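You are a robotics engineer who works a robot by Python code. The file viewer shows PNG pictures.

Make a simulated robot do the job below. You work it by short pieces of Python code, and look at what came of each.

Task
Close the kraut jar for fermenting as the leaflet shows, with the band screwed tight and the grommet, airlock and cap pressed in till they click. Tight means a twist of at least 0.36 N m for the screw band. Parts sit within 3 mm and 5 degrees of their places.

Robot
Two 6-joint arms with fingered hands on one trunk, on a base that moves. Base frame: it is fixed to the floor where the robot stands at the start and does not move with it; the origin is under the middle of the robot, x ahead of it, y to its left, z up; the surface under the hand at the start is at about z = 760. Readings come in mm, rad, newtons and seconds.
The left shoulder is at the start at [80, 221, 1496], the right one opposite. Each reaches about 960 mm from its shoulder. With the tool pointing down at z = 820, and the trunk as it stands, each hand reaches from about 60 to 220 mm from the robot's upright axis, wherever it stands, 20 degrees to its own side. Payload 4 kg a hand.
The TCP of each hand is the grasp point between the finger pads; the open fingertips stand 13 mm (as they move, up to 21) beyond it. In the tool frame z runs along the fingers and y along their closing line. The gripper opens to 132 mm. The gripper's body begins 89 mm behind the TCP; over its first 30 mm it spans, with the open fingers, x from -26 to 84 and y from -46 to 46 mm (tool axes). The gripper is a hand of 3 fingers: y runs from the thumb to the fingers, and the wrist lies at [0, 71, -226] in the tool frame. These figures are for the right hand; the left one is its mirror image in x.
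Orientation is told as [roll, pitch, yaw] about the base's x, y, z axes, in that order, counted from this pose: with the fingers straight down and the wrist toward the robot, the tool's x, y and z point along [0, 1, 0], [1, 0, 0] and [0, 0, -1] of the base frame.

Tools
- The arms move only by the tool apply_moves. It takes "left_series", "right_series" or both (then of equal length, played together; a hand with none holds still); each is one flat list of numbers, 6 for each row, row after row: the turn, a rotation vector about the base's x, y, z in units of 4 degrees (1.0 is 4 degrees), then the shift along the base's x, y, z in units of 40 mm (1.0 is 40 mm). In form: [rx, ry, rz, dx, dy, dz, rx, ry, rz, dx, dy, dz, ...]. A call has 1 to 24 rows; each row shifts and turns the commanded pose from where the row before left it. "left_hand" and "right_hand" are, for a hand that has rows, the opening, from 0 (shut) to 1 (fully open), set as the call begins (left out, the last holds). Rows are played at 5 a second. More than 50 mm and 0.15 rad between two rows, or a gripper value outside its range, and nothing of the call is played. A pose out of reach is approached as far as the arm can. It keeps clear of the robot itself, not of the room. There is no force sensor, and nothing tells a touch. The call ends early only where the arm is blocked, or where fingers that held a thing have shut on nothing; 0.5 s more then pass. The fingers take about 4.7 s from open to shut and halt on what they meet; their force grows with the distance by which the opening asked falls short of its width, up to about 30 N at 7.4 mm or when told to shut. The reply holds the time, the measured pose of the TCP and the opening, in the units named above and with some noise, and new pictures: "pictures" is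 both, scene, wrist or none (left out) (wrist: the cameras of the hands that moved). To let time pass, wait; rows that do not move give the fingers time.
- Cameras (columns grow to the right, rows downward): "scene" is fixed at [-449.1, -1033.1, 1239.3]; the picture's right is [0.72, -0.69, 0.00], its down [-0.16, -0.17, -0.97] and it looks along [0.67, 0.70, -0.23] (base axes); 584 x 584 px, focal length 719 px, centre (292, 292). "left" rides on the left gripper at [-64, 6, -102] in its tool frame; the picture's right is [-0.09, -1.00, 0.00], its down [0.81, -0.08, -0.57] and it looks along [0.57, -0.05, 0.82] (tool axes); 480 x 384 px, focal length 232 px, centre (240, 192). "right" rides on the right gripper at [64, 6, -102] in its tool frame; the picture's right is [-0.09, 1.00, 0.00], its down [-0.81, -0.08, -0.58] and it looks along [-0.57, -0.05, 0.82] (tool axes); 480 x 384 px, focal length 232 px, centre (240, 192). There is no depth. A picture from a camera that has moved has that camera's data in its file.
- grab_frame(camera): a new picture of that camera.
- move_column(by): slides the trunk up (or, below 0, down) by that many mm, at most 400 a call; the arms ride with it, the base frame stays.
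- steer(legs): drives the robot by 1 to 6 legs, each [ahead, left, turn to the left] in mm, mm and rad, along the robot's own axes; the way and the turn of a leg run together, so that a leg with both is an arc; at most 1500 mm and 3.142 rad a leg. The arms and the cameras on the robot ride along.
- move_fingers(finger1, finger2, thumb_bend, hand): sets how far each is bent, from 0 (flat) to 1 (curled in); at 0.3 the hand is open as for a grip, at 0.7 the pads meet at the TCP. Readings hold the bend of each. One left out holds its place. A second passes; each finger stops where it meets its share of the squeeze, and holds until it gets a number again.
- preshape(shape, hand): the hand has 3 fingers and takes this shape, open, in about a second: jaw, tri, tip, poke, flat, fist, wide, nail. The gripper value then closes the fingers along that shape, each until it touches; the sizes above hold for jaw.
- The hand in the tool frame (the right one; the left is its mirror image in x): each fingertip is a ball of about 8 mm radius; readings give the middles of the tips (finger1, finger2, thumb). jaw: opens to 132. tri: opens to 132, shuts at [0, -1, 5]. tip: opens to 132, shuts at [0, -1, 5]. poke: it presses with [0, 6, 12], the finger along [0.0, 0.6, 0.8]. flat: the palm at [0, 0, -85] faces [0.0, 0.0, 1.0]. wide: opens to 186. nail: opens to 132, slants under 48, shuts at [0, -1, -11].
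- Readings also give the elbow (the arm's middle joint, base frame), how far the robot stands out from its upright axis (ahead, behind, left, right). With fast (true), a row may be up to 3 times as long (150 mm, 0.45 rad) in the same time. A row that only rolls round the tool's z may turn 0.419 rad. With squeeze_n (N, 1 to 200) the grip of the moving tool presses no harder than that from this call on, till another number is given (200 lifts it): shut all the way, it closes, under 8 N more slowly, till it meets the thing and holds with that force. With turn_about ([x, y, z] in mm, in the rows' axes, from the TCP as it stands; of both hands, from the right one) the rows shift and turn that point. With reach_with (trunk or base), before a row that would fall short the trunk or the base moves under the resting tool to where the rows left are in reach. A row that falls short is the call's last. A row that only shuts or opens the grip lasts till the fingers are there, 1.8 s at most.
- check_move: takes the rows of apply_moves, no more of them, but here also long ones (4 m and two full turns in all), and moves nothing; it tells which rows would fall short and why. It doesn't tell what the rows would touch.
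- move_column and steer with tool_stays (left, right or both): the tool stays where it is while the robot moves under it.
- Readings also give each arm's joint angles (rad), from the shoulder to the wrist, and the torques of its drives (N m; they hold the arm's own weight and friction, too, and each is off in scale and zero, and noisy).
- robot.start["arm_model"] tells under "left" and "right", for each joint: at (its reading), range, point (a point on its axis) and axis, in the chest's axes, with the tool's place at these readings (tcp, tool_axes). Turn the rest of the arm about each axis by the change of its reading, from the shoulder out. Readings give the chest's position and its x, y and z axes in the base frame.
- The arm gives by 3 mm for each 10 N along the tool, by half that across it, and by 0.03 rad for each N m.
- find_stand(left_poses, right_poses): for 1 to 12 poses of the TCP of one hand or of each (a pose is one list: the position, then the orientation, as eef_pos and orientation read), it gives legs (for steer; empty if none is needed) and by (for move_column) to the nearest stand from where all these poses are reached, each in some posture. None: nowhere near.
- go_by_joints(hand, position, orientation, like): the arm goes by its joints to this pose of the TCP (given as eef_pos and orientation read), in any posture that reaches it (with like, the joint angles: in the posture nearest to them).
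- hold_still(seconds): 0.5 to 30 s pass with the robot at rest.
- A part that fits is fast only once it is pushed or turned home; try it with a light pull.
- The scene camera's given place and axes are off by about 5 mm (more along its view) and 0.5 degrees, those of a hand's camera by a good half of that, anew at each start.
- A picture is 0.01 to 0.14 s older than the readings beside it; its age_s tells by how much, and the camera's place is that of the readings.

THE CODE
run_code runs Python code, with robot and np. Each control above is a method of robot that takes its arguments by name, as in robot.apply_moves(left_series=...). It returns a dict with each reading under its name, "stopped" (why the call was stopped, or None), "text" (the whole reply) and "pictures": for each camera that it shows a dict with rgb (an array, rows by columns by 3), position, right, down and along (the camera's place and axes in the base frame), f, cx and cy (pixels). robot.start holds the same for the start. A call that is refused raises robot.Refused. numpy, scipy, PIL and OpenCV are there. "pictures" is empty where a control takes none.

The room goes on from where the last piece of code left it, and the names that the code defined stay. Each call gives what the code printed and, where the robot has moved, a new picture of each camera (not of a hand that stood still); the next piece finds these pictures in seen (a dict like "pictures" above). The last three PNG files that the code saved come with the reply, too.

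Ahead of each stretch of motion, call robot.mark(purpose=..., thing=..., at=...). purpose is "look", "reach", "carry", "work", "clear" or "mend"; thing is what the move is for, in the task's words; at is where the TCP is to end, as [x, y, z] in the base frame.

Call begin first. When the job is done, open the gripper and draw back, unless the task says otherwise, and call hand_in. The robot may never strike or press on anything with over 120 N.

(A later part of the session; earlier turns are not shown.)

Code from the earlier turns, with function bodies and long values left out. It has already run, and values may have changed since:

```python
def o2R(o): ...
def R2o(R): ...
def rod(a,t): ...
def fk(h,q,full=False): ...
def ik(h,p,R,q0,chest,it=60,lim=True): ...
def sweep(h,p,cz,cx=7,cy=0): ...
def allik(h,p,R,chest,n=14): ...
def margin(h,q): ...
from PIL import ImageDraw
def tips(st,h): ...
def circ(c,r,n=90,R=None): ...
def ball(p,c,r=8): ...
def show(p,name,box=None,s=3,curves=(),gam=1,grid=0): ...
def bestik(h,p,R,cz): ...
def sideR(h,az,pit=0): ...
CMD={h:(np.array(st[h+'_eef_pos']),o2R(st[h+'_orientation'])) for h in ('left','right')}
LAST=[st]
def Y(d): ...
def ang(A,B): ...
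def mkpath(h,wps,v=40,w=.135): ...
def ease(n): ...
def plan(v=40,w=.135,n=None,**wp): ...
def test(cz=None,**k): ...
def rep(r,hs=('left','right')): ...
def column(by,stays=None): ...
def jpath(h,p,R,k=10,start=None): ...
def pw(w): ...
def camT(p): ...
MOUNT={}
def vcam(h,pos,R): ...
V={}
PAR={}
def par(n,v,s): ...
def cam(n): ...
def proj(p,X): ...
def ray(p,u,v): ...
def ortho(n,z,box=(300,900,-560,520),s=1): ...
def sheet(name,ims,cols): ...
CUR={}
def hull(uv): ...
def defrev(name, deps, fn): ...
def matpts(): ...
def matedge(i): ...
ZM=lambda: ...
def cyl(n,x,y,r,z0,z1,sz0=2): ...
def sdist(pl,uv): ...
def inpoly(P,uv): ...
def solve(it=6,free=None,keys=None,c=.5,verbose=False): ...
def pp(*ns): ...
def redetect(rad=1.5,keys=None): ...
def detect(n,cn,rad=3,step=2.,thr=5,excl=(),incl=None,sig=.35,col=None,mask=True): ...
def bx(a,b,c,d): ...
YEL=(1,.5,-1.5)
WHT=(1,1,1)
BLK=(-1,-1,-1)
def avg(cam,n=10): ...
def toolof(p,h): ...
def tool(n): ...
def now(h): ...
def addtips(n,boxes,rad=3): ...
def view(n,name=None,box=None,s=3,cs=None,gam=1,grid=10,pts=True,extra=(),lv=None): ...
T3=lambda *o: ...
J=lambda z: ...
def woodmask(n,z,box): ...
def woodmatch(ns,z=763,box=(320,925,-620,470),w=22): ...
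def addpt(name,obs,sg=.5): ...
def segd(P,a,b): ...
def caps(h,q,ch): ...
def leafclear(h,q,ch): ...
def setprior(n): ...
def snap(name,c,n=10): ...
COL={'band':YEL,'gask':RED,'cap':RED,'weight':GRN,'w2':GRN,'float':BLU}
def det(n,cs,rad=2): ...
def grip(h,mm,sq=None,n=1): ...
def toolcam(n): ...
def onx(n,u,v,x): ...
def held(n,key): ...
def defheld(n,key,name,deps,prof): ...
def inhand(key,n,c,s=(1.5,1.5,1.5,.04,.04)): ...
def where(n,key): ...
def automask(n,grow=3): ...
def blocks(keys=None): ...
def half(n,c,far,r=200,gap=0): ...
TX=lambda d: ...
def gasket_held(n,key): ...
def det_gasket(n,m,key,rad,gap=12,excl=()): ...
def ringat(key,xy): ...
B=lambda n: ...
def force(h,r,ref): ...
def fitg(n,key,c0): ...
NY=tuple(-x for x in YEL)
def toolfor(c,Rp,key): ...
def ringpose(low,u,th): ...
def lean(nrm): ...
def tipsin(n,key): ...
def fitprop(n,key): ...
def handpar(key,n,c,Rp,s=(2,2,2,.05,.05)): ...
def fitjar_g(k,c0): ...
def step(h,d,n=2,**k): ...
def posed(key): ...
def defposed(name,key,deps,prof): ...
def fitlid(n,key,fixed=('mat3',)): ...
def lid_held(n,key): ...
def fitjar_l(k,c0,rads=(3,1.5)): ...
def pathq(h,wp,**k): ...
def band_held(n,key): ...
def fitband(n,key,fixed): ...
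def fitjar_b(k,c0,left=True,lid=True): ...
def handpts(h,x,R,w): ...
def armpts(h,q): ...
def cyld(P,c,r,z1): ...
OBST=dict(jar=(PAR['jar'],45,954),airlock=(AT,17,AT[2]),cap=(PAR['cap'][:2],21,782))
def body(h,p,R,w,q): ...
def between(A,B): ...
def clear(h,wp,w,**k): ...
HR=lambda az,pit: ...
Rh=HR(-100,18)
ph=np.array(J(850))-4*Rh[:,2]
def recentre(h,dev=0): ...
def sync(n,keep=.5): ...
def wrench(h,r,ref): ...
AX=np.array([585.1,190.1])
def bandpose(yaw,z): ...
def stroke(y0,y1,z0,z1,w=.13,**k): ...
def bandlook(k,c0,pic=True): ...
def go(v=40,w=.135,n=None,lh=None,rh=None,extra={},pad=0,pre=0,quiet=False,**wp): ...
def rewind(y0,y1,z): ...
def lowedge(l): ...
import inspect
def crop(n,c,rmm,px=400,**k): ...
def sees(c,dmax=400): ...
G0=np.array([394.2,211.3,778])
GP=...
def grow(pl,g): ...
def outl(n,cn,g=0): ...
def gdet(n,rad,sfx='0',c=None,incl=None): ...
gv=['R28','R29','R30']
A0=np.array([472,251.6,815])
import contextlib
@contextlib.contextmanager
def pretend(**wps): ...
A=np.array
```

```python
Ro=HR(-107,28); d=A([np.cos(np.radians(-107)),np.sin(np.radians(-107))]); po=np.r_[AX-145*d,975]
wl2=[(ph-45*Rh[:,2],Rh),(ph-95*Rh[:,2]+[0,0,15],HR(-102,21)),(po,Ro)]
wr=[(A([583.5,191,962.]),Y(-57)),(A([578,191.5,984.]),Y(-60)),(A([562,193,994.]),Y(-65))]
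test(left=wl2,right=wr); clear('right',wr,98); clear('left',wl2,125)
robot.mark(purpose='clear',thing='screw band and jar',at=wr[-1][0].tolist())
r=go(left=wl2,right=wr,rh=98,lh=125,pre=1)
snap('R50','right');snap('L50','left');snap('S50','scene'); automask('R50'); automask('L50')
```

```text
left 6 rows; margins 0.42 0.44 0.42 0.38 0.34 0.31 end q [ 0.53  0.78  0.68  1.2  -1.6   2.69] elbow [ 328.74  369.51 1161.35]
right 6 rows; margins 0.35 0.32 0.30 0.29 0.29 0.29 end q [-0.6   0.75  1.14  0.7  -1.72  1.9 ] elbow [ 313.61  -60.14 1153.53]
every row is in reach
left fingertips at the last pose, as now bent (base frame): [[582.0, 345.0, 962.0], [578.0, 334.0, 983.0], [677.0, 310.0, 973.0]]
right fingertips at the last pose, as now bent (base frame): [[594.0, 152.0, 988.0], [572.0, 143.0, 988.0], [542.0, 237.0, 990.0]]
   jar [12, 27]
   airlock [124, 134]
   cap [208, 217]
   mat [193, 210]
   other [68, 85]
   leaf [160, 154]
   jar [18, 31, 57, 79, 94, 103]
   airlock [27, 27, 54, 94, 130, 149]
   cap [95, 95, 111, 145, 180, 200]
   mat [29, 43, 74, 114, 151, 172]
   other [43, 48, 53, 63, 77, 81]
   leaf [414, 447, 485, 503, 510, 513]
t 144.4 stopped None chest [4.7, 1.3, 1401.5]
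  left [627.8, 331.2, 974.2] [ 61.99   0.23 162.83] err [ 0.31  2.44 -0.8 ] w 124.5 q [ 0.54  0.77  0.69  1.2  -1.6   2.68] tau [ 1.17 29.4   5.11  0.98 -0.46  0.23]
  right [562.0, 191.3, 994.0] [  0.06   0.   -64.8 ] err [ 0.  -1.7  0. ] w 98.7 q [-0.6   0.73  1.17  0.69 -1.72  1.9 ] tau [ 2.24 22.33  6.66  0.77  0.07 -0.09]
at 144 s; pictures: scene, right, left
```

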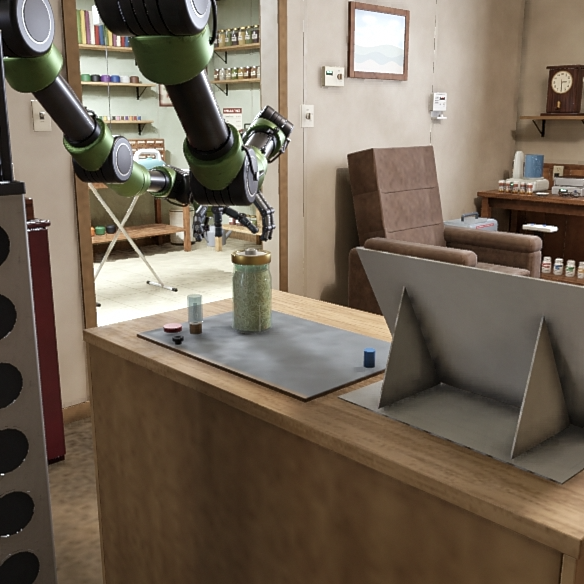

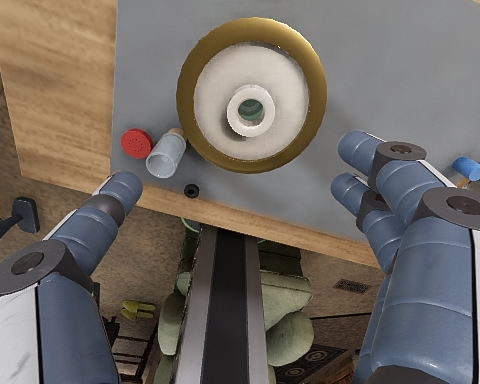

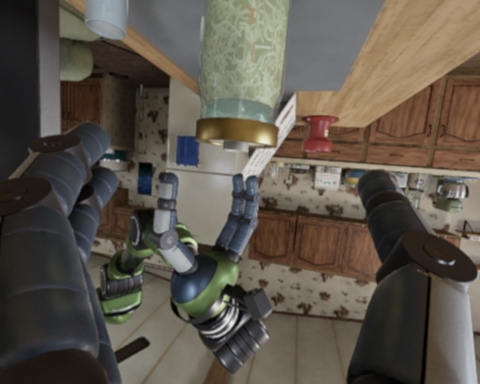

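```python
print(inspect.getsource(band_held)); print({k:PAR[k] for k in PAR if not k.startswith(('v_','hb','bl'))}); print(CUR['l3h'][0],CUR['l3b'][0],CUR['kbody'][0],CUR['ktop'][0]); print(COL.keys())
view('R50','a.png',(100,0,340,210),5,cs=['l3h','l3b','cap','gf0','gh0','mat1','mat2','mat0','mat3'])
view('L50','b.png',(170,80,310,170),9,cs=['l3h','l3b','ktop','kbody'])
```

```text
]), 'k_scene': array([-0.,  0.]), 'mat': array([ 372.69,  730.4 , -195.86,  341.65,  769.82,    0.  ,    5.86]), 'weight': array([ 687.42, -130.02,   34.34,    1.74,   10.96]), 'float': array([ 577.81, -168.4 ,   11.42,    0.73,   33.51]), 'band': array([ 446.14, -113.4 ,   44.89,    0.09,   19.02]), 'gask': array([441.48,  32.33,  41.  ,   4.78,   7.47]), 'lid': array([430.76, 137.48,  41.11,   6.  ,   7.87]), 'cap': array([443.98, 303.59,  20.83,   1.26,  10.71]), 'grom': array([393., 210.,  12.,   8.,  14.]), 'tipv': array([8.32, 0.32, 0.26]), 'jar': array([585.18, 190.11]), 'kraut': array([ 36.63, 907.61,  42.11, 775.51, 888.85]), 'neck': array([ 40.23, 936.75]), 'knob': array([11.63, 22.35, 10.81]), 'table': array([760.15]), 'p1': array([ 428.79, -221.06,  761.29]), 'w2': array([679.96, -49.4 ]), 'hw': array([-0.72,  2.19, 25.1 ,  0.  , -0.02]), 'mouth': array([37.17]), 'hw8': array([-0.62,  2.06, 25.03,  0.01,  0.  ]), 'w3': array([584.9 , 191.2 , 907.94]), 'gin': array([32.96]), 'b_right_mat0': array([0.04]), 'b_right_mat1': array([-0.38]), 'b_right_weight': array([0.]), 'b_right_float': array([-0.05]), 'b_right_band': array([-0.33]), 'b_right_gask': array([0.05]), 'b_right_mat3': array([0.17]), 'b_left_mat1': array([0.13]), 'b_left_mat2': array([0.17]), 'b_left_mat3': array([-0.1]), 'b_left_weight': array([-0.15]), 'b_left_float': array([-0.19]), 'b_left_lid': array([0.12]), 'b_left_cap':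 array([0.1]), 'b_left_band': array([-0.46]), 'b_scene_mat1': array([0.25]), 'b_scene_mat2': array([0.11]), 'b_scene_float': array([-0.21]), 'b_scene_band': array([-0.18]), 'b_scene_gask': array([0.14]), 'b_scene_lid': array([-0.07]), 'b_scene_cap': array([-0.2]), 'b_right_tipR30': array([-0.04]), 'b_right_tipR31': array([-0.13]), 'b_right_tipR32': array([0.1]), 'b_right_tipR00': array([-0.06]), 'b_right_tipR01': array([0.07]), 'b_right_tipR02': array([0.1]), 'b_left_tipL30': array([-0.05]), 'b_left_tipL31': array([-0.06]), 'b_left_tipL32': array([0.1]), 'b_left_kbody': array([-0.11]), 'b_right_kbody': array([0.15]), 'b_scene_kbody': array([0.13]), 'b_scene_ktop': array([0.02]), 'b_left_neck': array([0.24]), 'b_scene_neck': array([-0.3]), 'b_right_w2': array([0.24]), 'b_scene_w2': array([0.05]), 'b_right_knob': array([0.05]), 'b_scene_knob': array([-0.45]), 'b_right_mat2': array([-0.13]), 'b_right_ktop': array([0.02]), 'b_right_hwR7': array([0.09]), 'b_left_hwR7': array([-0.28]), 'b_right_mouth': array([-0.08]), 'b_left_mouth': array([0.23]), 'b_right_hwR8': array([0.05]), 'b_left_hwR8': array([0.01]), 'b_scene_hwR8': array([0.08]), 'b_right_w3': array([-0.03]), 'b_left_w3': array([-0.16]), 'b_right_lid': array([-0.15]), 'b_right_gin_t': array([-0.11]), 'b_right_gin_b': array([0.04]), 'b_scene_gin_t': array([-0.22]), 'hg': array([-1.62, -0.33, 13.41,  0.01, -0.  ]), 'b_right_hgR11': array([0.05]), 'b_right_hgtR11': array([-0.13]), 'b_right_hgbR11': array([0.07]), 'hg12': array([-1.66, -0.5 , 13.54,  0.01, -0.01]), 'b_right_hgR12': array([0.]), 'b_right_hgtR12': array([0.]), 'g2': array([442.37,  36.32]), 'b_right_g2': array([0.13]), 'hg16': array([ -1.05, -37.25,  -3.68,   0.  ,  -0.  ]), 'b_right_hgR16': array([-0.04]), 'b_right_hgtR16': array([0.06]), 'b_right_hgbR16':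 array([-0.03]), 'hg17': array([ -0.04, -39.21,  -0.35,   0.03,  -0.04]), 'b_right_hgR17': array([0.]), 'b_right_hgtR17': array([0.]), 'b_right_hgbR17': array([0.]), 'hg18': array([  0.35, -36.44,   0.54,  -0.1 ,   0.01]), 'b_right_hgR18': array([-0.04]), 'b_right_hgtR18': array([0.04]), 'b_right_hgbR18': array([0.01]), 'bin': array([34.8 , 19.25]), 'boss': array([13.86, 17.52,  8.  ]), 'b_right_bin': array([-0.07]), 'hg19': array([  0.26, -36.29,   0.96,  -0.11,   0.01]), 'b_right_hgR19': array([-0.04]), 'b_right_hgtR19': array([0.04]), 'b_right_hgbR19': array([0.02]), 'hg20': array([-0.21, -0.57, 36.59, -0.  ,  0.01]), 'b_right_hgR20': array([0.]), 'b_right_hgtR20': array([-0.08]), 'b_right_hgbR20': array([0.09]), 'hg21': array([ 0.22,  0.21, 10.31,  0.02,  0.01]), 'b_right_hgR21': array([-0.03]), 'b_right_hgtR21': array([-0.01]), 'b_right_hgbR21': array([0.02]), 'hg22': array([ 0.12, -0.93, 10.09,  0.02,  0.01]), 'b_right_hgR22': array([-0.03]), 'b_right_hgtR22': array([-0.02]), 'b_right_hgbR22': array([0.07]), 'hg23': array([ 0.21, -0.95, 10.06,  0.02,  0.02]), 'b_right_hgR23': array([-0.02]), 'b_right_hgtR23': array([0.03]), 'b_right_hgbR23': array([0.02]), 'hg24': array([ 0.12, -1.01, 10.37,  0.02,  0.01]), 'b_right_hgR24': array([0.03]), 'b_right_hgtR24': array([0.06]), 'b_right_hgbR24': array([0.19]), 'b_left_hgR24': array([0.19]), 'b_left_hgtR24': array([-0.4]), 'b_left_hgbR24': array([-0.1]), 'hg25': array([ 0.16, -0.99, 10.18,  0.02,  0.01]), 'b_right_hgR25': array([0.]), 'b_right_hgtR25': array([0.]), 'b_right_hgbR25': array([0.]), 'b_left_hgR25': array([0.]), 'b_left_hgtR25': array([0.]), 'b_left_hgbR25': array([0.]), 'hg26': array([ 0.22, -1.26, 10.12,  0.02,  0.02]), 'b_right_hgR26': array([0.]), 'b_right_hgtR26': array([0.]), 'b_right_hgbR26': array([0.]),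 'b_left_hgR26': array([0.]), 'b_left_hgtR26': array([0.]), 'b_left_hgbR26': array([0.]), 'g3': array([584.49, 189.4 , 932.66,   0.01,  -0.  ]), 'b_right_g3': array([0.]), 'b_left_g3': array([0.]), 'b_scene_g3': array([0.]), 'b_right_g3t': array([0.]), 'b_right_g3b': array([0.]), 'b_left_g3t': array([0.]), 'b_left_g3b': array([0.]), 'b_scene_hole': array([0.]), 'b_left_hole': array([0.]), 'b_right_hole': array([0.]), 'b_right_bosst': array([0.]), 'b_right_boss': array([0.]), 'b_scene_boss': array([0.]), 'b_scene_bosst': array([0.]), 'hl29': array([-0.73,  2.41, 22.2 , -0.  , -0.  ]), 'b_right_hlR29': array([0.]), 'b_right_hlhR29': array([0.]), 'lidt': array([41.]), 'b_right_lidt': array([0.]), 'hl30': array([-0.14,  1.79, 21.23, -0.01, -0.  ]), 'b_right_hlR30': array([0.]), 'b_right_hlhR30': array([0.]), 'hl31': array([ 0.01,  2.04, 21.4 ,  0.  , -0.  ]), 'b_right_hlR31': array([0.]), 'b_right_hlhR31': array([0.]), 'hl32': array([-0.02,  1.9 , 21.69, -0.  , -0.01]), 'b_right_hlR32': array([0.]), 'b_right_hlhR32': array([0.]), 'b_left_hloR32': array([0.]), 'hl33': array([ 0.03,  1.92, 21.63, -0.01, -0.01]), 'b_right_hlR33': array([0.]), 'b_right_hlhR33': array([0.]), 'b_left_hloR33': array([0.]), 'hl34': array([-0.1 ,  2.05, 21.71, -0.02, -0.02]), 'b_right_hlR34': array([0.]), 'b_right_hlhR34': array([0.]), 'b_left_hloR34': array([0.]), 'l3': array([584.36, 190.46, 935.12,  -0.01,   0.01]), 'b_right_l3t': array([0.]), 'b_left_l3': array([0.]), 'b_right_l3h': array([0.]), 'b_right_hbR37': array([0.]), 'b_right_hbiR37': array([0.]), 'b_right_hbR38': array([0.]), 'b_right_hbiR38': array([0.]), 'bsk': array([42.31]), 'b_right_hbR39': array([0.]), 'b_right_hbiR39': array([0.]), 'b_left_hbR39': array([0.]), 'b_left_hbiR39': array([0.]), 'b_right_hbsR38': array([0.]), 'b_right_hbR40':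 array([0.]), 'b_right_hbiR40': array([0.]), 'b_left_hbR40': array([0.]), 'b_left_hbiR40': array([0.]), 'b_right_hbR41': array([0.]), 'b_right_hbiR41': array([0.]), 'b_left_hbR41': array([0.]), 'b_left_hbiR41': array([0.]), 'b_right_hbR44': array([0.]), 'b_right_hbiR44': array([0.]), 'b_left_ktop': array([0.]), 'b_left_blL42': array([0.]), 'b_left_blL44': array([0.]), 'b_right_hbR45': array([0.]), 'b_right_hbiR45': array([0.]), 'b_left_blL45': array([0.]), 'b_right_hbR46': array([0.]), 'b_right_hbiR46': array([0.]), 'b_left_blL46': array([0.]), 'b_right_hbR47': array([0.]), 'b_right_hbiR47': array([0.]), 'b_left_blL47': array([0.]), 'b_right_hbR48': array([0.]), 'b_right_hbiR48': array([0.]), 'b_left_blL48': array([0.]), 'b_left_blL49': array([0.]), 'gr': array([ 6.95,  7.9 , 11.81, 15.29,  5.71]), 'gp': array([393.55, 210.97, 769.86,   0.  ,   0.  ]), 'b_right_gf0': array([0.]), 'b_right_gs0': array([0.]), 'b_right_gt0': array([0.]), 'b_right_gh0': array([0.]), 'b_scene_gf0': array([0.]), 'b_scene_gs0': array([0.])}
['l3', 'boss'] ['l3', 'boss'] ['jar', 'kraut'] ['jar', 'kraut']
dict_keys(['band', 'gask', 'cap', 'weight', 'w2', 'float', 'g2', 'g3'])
at 144 s; pictures: a.png, b.png
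```

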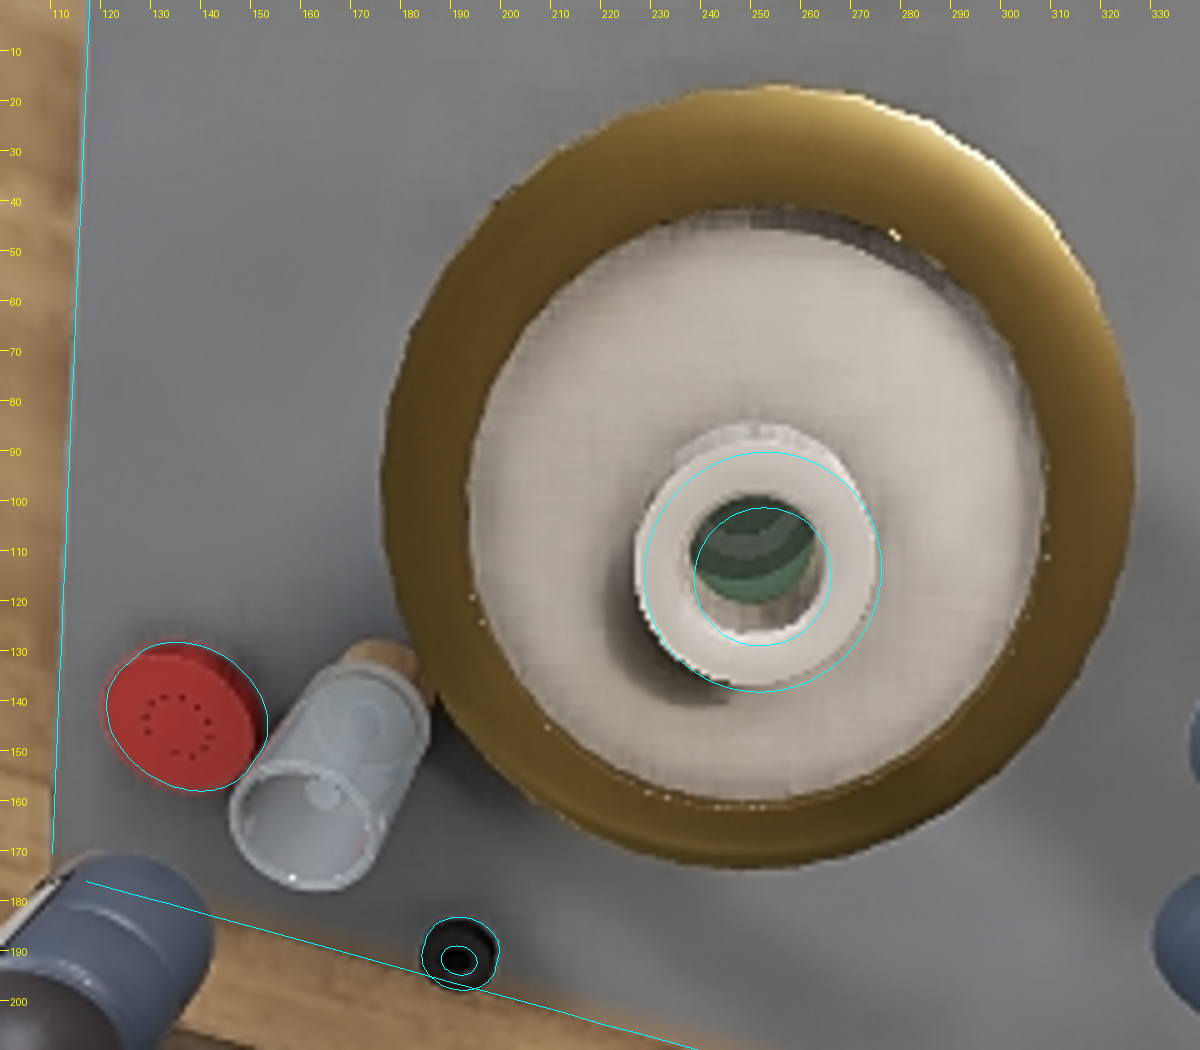

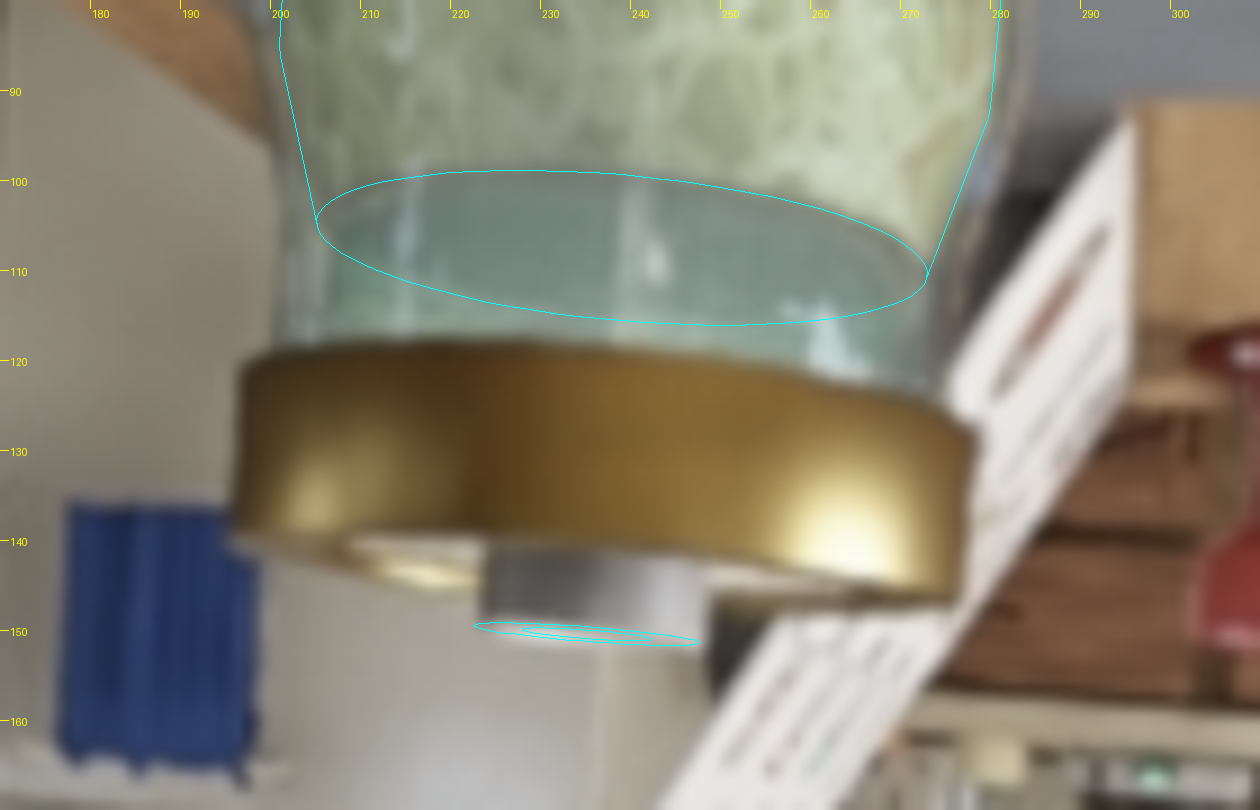

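```python
par('bo',[585.2,191.5,952.6],[2,2,.7]); par('bd',[585.3,191.3,927.5,0,0],[2,2,2,.02,.02])
defrev('boh',['bo','boss'],lambda:[(PAR['bo'],PAR['boss'][2])]); defrev('bot',['bo','boss'],lambda:[(PAR['bo'],PAR['boss'][0])]); defrev('bob',['bo','boss'],lambda:[(PAR['bo'],PAR['boss'][0]),(PAR['bo']-[0,0,9.6],PAR['boss'][0])])
defposed('bd','bd',['band'],lambda:[(PAR['band'][2],0),(PAR['band'][2],PAR['band'][4])]); defposed('bdi','bd',['bin'],lambda:[(PAR['bin'][0],PAR['bin'][1])])
def jardet(n,rad,hole=True,excl=()):
    if V[n]['cam']=='right':
        det(n,['mat1','mat2'],rad)
        detect(n,'bd',rad,col=YEL,thr=3,excl=excl); detect(n,'bdi',rad,col=NY,thr=3,incl=[half(n,PAR['bd'][:3]+[0,0,19],0,gap=5)],excl=excl)
        if hole: detect(n,'boh',rad,col=BLK,incl=[half(n,PAR['bo'],0,gap=3)],excl=excl,step=1.5)
    else:
        detect(n,'bd',rad,col=YEL,thr=2,excl=[bx(215,138,262,160)]+list(excl))
for rad in(4,2,1.5):
    jardet('R50',rad); jardet('L50',rad); det('R50',['cap'],rad); detect('R50','gf0',rad,col=BLK)
    detect('R50','bot',rad,col=WHT,incl=[bx(220,105,243,140)])
    solve(4,free=['bo','bd','v_R50','v_L50'])
pp('bo','bd','v_R50','v_L50')
# airlock: origin at the body's bottom; r, height, inner r, stem r, stem length
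par('al',[16.5,62,14.5,5,18],[2,4,2,1,6]); par('ap',[472,251.6,794,0,0],[3,3,4,.03,.03])
AP={'ab':lambda:[(PAR['al'][0],0),(PAR['al'][0],PAR['al'][1])],'at':lambda:[(PAR['al'][0],PAR['al'][1])],'ai':lambda:[(PAR['al'][2],PAR['al'][1])],'as':lambda:[(PAR['al'][3],0),(PAR['al'][3],-PAR['al'][4])]}
for k,f in AP.items(): defposed(k+'0','ap',['al'],f)
cyl('hold',472,251.6,13,0,22,.3)
av=['R50','R39','R40','R41','L3','L40','R28','R31']
for rad in(3,2,1.5):
    for n in av:
        detect(n,'ab0',rad,col=(0,1,1.3),thr=4,excl=[outl(n,'bd',2)] if n=='R50' else []); detect(n,'hold',rad,col=YEL,thr=3,excl=[outl(n,'ab0',2)]+([outl(n,'bd',2)] if n=='R50' else [outl(n,'hb'+n,2)] if 'hb'+n in CUR else []))
    detect('S50','ab0',min(rad,2),col=BLK,thr=4,incl=[bx(180,285,210,316)],step=1.5); detect('S50','hold',min(rad,2),col=BLK,incl=[bx(180,325,210,340)],step=1)
    solve(4,free=['al','ap','hold'])
pp('al','ap','hold')
sheet('a.png',[crop(n,A0,50,400,cs=['ab0','at0','ai0','as0','hold']) for n in ['R50','R39','R41','L3','R28','R31','S50','L50']],4)
sheet('b.png',[view('R50',box=(170,10,335,180),s=5,cs=['bd','bdi','boh','bot']),view('L50',box=(185,100,290,170),s=8,cs=['bd','bdi','bob'])],2)
```

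```text
bo [585.77 191.73 953.48] +- [0.29 0.24 0.55]
bd [585.87 191.31 926.23   0.01   0.01] +- [0.27 0.24 0.34 0.   0.  ]
v_R50 [-0.06 -1.34  0.19  0.96 -1.77  0.26] +- [0.34 0.33 0.32 0.89 0.86 0.88]
v_L50 [ 0.05  0.46 -0.43 -0.04 -0.58  1.57] +- [0.4  0.48 0.38 1.09 1.18 1.1 ]
al [16.91 61.22 14.5   5.   18.  ] +- [0.05 0.22 2.   1.   6.  ]
ap [470.61 252.06 793.37  -0.     0.01] +- [0.09 0.11 0.12 0.   0.  ]
hold [470.86 252.06  13.98   0.35  22.  ] +- [0.05 0.08 0.05 0.13 6.  ]
at 144 s; pictures: a.png, b.png
```

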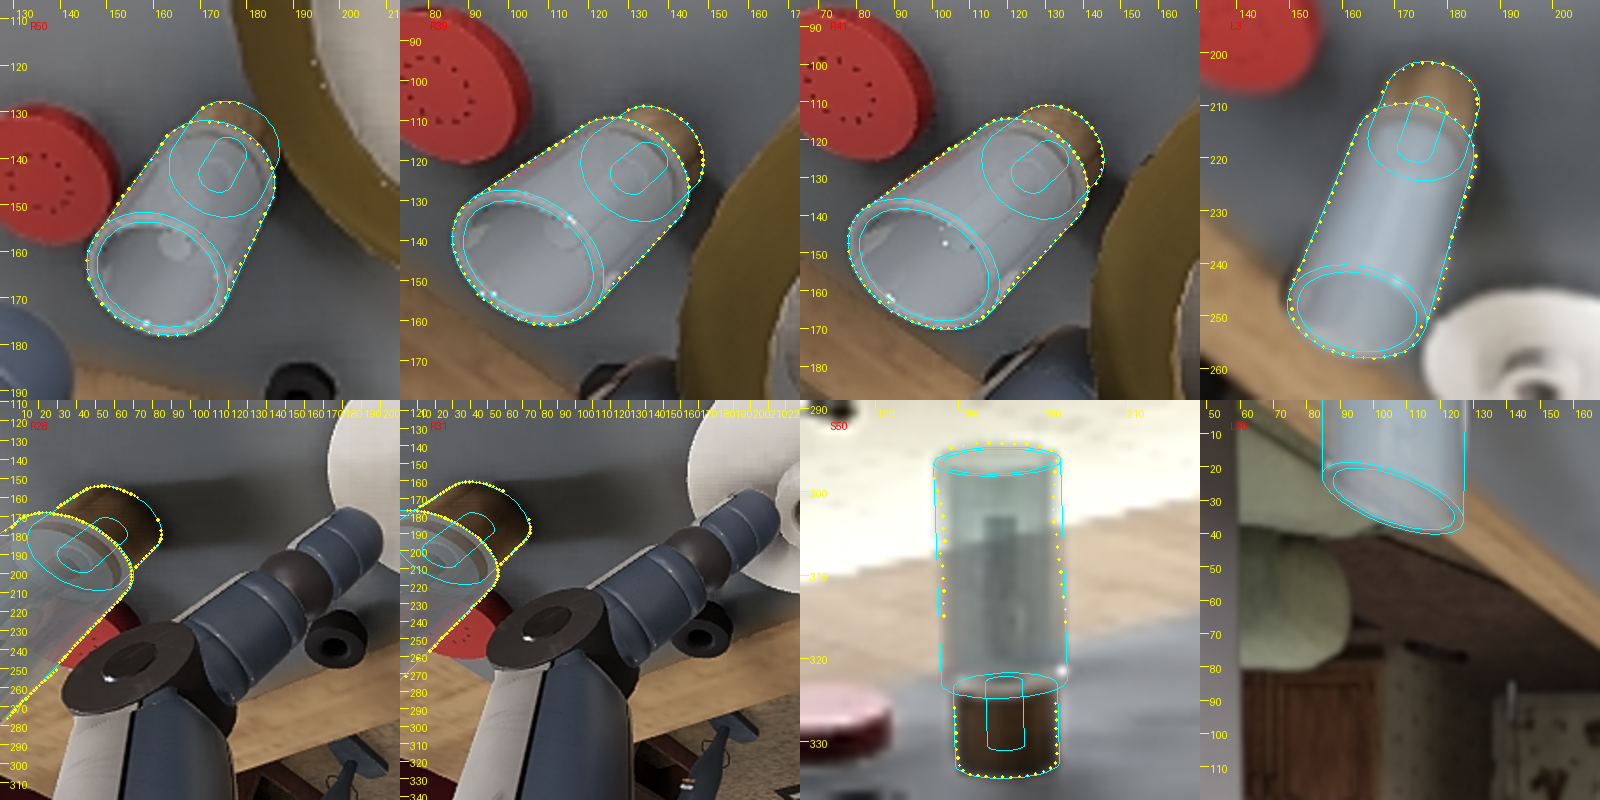

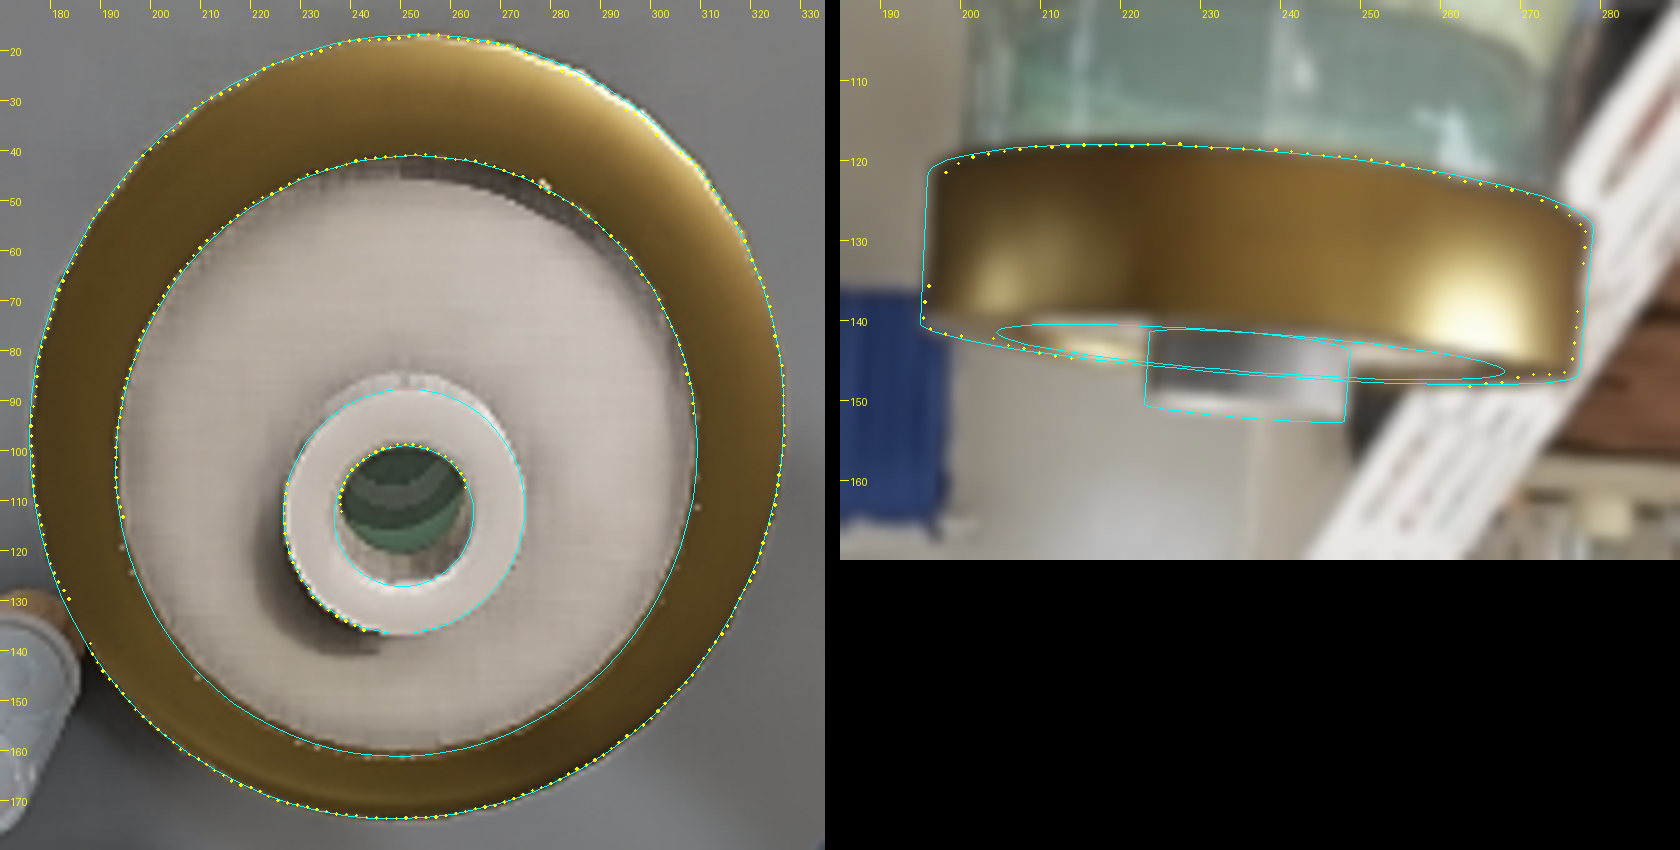

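```python
AX=A([585.8,191.5]); OBST['jar']=(AX,45,954); OBST['airlock']=(A([470.8,252.1,855]),17,855)
Rg=Y(-90); gc=A([393.6,211.0,786.8]); pg=gc-Rg@A([0,2.,0])
wr=[(A([490,200,975.]),Y(-76)),(A([415,209,905.]),Y(-87)),(pg+[0,0,50],Rg),(pg+[0,0,16],Rg)]
test(right=wr); clear('right',wr,70)
robot.mark(purpose='reach',thing='grommet',at=pg.tolist())
r=go(right=wr,rh=38,n=10)
def gromlook(n):
    snap(n,'right'); automask(n)
    for rad in(4,2,1.5):
        det(n,['mat1','mat2'],rad); gdet(n,rad); solve(3,free=['v_'+n,'gp','gr'])
    pp('gp','gr','v_'+n); x,R=tool(n); print('grommet in tool',R.T@(PAR['gp'][:3]-x))
    sheet('a.png',[view(n,s=2),crop(n,G0,22,768,gam=.6,cs=['gs0','gf0','gt0','gh0'])],2)
gromlook('R51'); sync('R51')
```

```text
right 8 rows; margins 0.30 0.34 0.41 0.51 0.62 0.62 0.65 0.67 end q [-0.86  0.27  1.36  0.49 -1.12  2.33] elbow [ 168.72 -117.61 1050.42]
every row is in reach
right fingertips at the last pose, as now bent (base frame): [[406.0, 155.0, 797.0], [382.0, 155.0, 797.0], [394.0, 270.0, 799.0]]
   jar [24, 20, 45, 74, 58, 51, 52, 52]
   airlock [130, 115, 96, 69, 50, 50, 50, 40]
   cap [214, 197, 174, 143, 110, 75, 50, 42]
   mat [208, 199, 181, 151, 115, 72, 37, 19]
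   other [89, 96, 77, 66, 70, 78, 92, 100]
   leaf [152, 157, 170, 187, 201, 211, 213, 212]
t 147.0 stopped None chest [4.6, 1.5, 1400.9]
  right [392.2, 211.6, 802.6] [ -0.11   0.06 -90.01] err [-1.4 -1.4 -0.2] w 36.3 q [-0.86  0.26  1.37  0.49 -1.11  2.33] tau [ 1.99 16.37  6.63  0.65  0.35 -0.14]
gp [393.49 211.08 769.85  -0.     0.  ] +- [0.11 0.11 0.09 0.   0.  ]
gr [ 7.05  7.85 11.89 15.18  5.55] +- [0.15 0.23 0.04 0.14 0.06]
v_R51 [ 1.16  0.26  1.28  3.08 -0.95 -1.99] +- [0.19 0.19 0.21 1.06 1.12 1.17]
grommet in tool [ 1.05  1.4  33.48]
  right true [392.51 212.4  803.34] [ -0.13   0.14 -89.91] minus cmd [-1.09 -0.6   0.54] dev [-1.01 -0.55  0.5 ] [0.14 0.13 0.09]
at 147 s; pictures: scene, right, a.png
```

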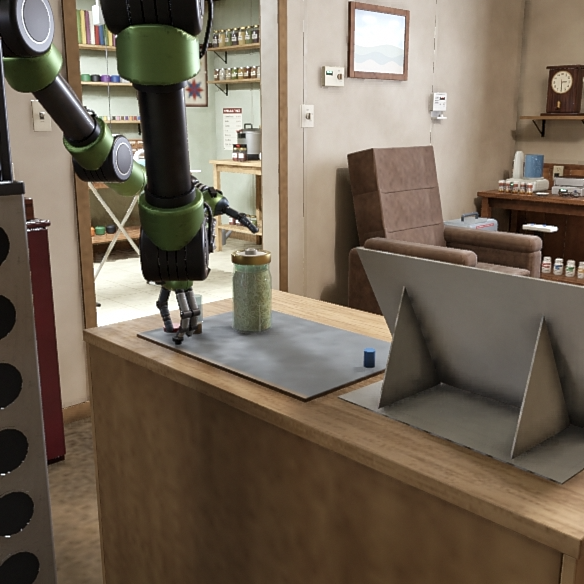

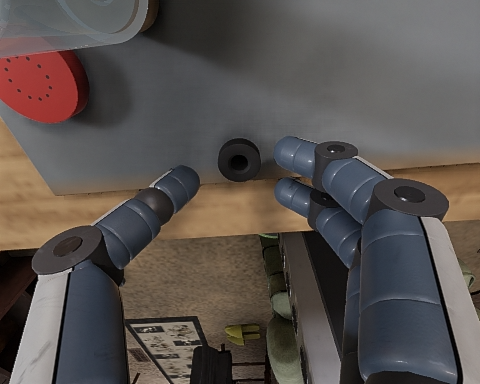

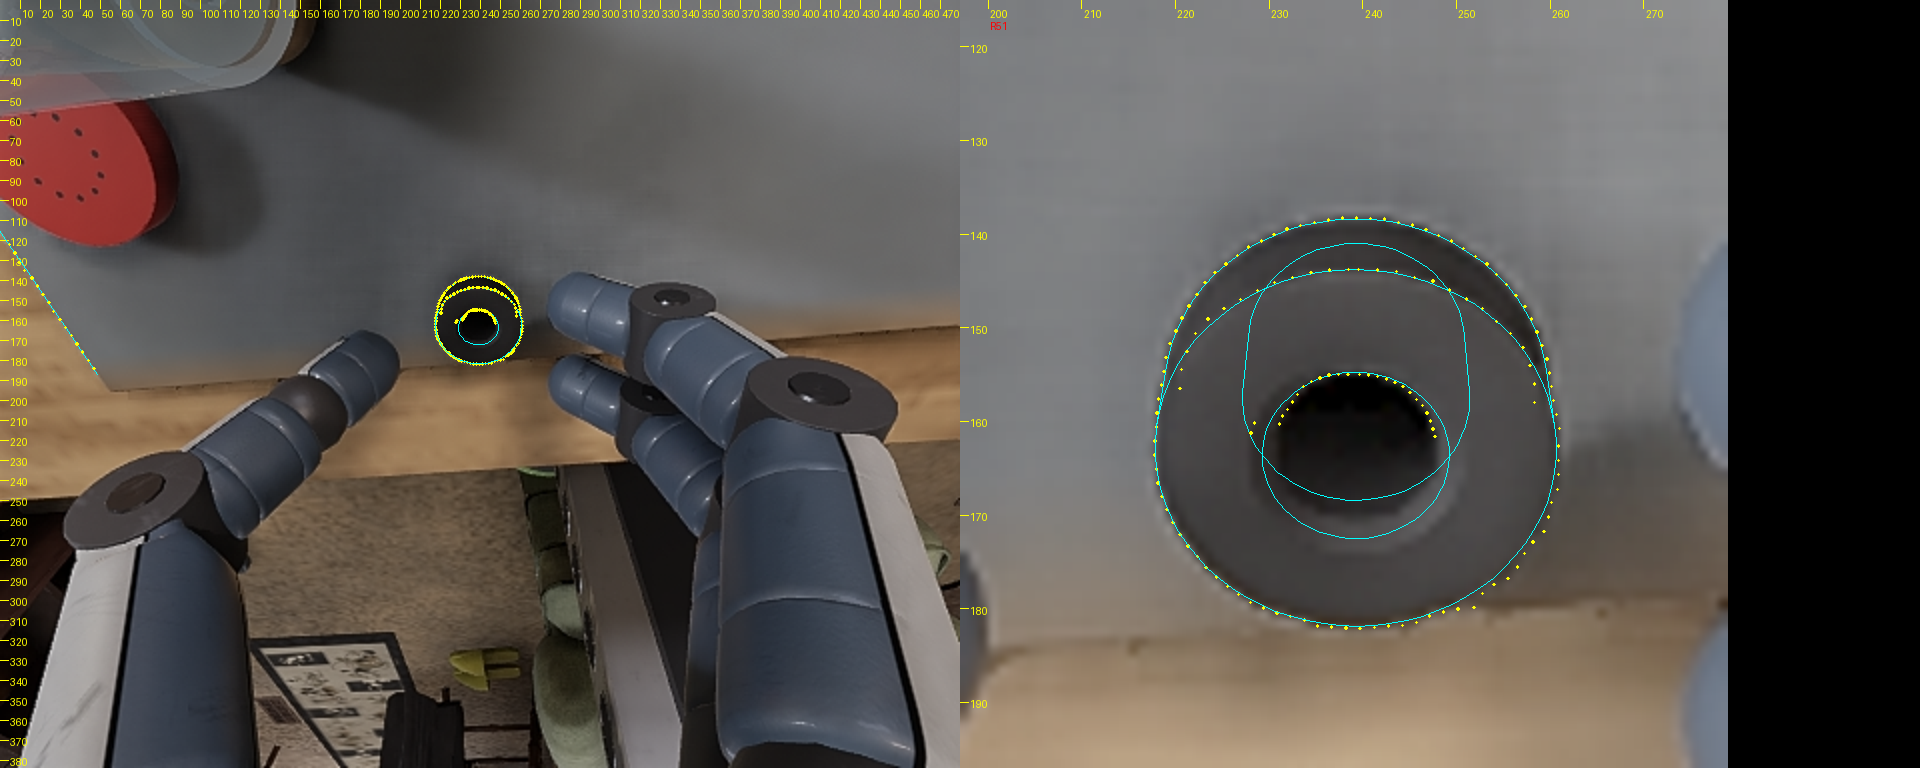

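```python
gc=np.r_[PAR['gp'][:2],786.3]; pg=gc-Rg@A([0,2.,0])
r=go(right=[(pg,Rg)],n=3,rh=30)
gromlook('R52'); sync('R52'); print(r['right_fingertips'])
```

```text
t 149.0 stopped None chest [4.6, 1.5, 1400.9]
  right [393.5, 212.4, 786.0] [ -0.11   0.06 -90.01] err [ 0.01 -0.68 -0.3 ] w 29.9 q [-0.86  0.26  1.31  0.5  -1.06  2.3 ] tau [ 2.26 16.45  6.95  0.58  0.22 -0.12]
gp [393.49 211.09 769.86  -0.     0.  ] +- [0.06 0.06 0.09 0.   0.  ]
gr [ 7.06  7.83 11.92 15.17  5.5 ] +- [0.11 0.19 0.03 0.11 0.05]
v_R52 [ 1.22  0.38  0.62  2.75 -0.69 -1.93] +- [0.16 0.15 0.19 1.04 1.14 1.18]
grommet in tool [-0.24  2.07 16.17]
  right true [393.75 213.14 786.03] [ -0.09   0.08 -89.92] minus cmd [ 0.26  0.06 -0.27] dev [-0.22 -0.2  -0.02] [0.08 0.09 0.08]
[[12.1, 22.5, 5.1], [-12.1, 22.8, 4.7], [0.0, -24.5, 3.9]]
at 149 s; pictures: scene, right, a.png
```

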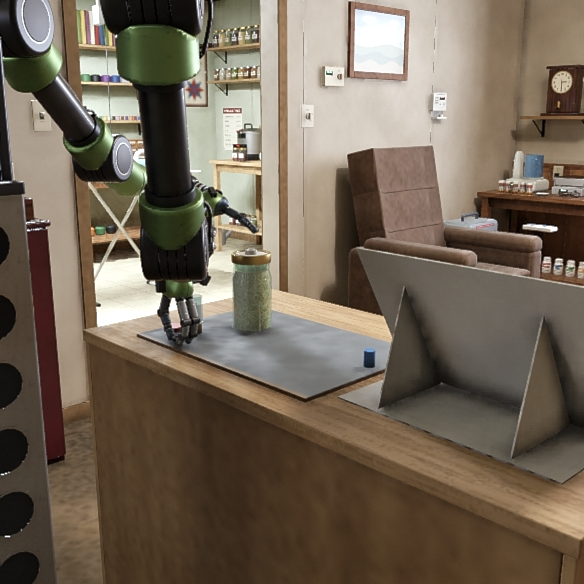

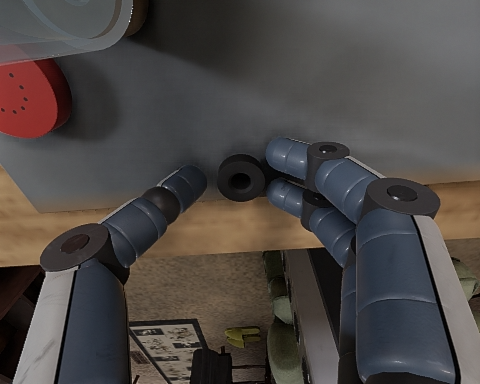

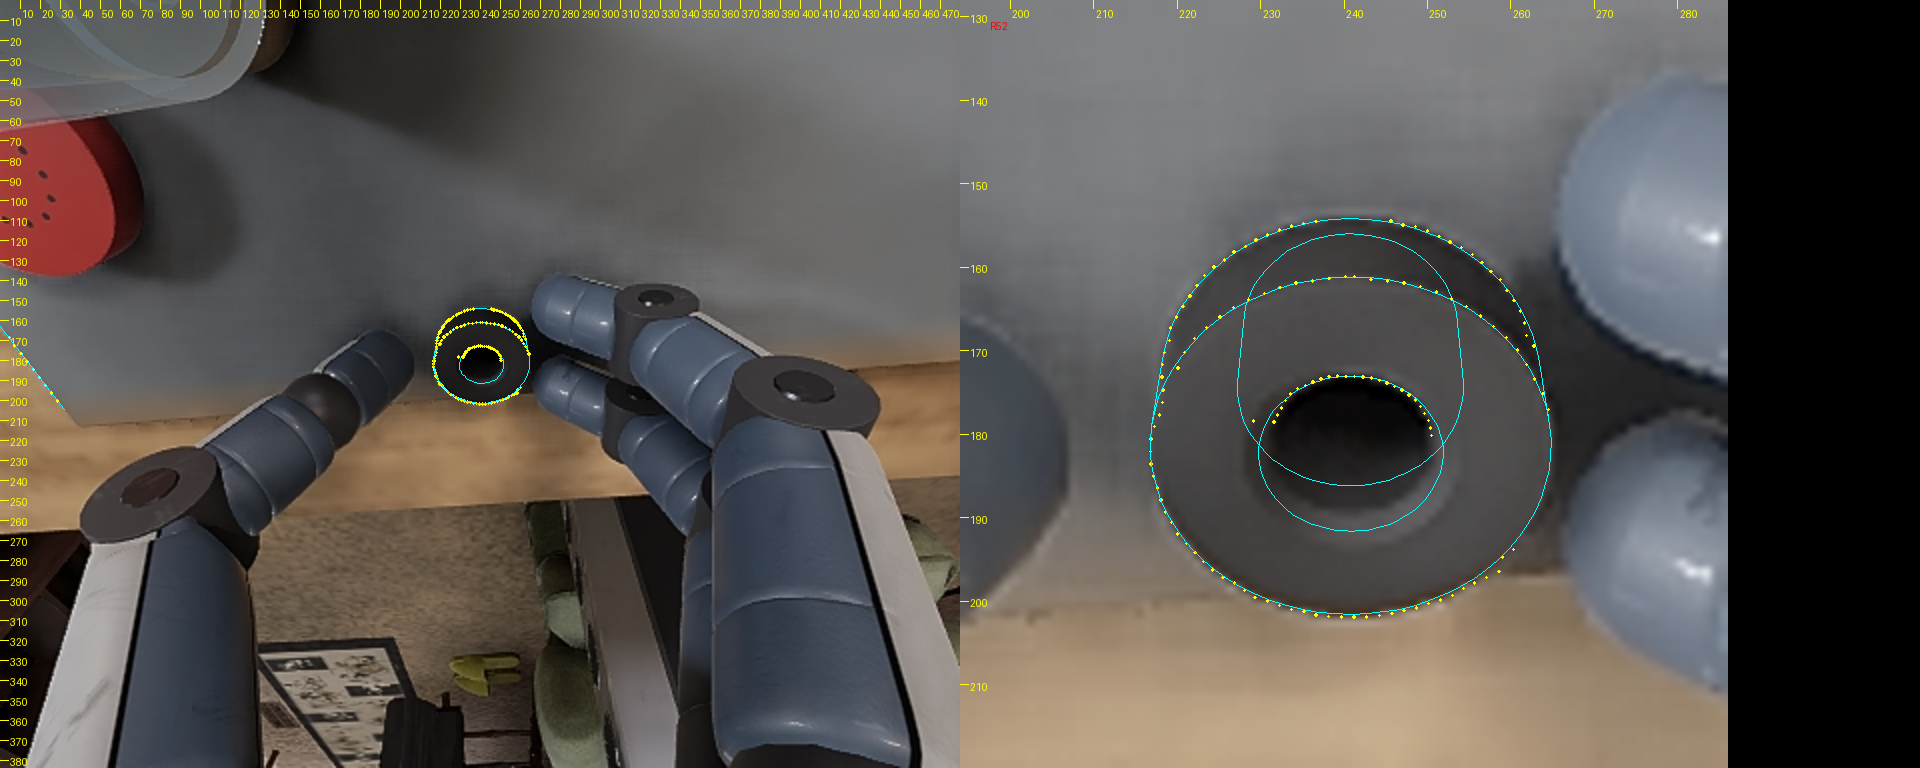

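```python
r=grip('right',0,4)
def gheld(n,key):
    for k,f in GP.items(): defheld(n,key,k,['gr'],f)
n='R53'; snap(n,'right'); automask(n,2); snap('S53','scene'); inhand('hq53',n,PAR['gp'][:3]); gheld(n,'hq53')
for rad in(3,2,1.5):
    det(n,['mat1','mat2','cap'],rad); gdet(n,rad,n,held(n,'hq53')[0]); solve(3,free=['v_'+n,'hq53'])
where(n,'hq53'); tipsin(n,'hq53')
sheet('a.png',[crop(n,G0,25,768,gam=.6,cs=[k+n for k in GP]),crop('S53',G0,35,768,cs=['gf'+n,'gs'+n])],2)
```

```text
t 150.4 stopped None chest [4.6, 1.6, 1400.9]
  right [393.7, 212.4, 786.3] [ -0.11   0.06 -90.01] err [-0.16 -0.84  0.26] w 15.0 q [-0.86  0.26  1.31  0.5  -1.07  2.3 ] tau [ 2.06 15.56  6.75  0.57  0.28 -0.11]
  tips [[11.7, 16.9, 5.2], [-11.4, 17.6, 6.0], [0.2, -16.0, 3.5]] [0.65, 0.65, 0.66]
hq53 [ 0.35  1.28 16.16  0.    0.  ]
  part [393.23 210.75 770.81] tilt [ 0.84 -0.31] in hand [-0.07  2.14 15.81] [ 0.26 -0.7 ] sd [0.41 0.26 0.52 0.02 0.01]
  tips (r,z) on part [18.76 11.12 19.2  10.89 18.19 11.78]
at 150 s; pictures: scene, right, a.png
```

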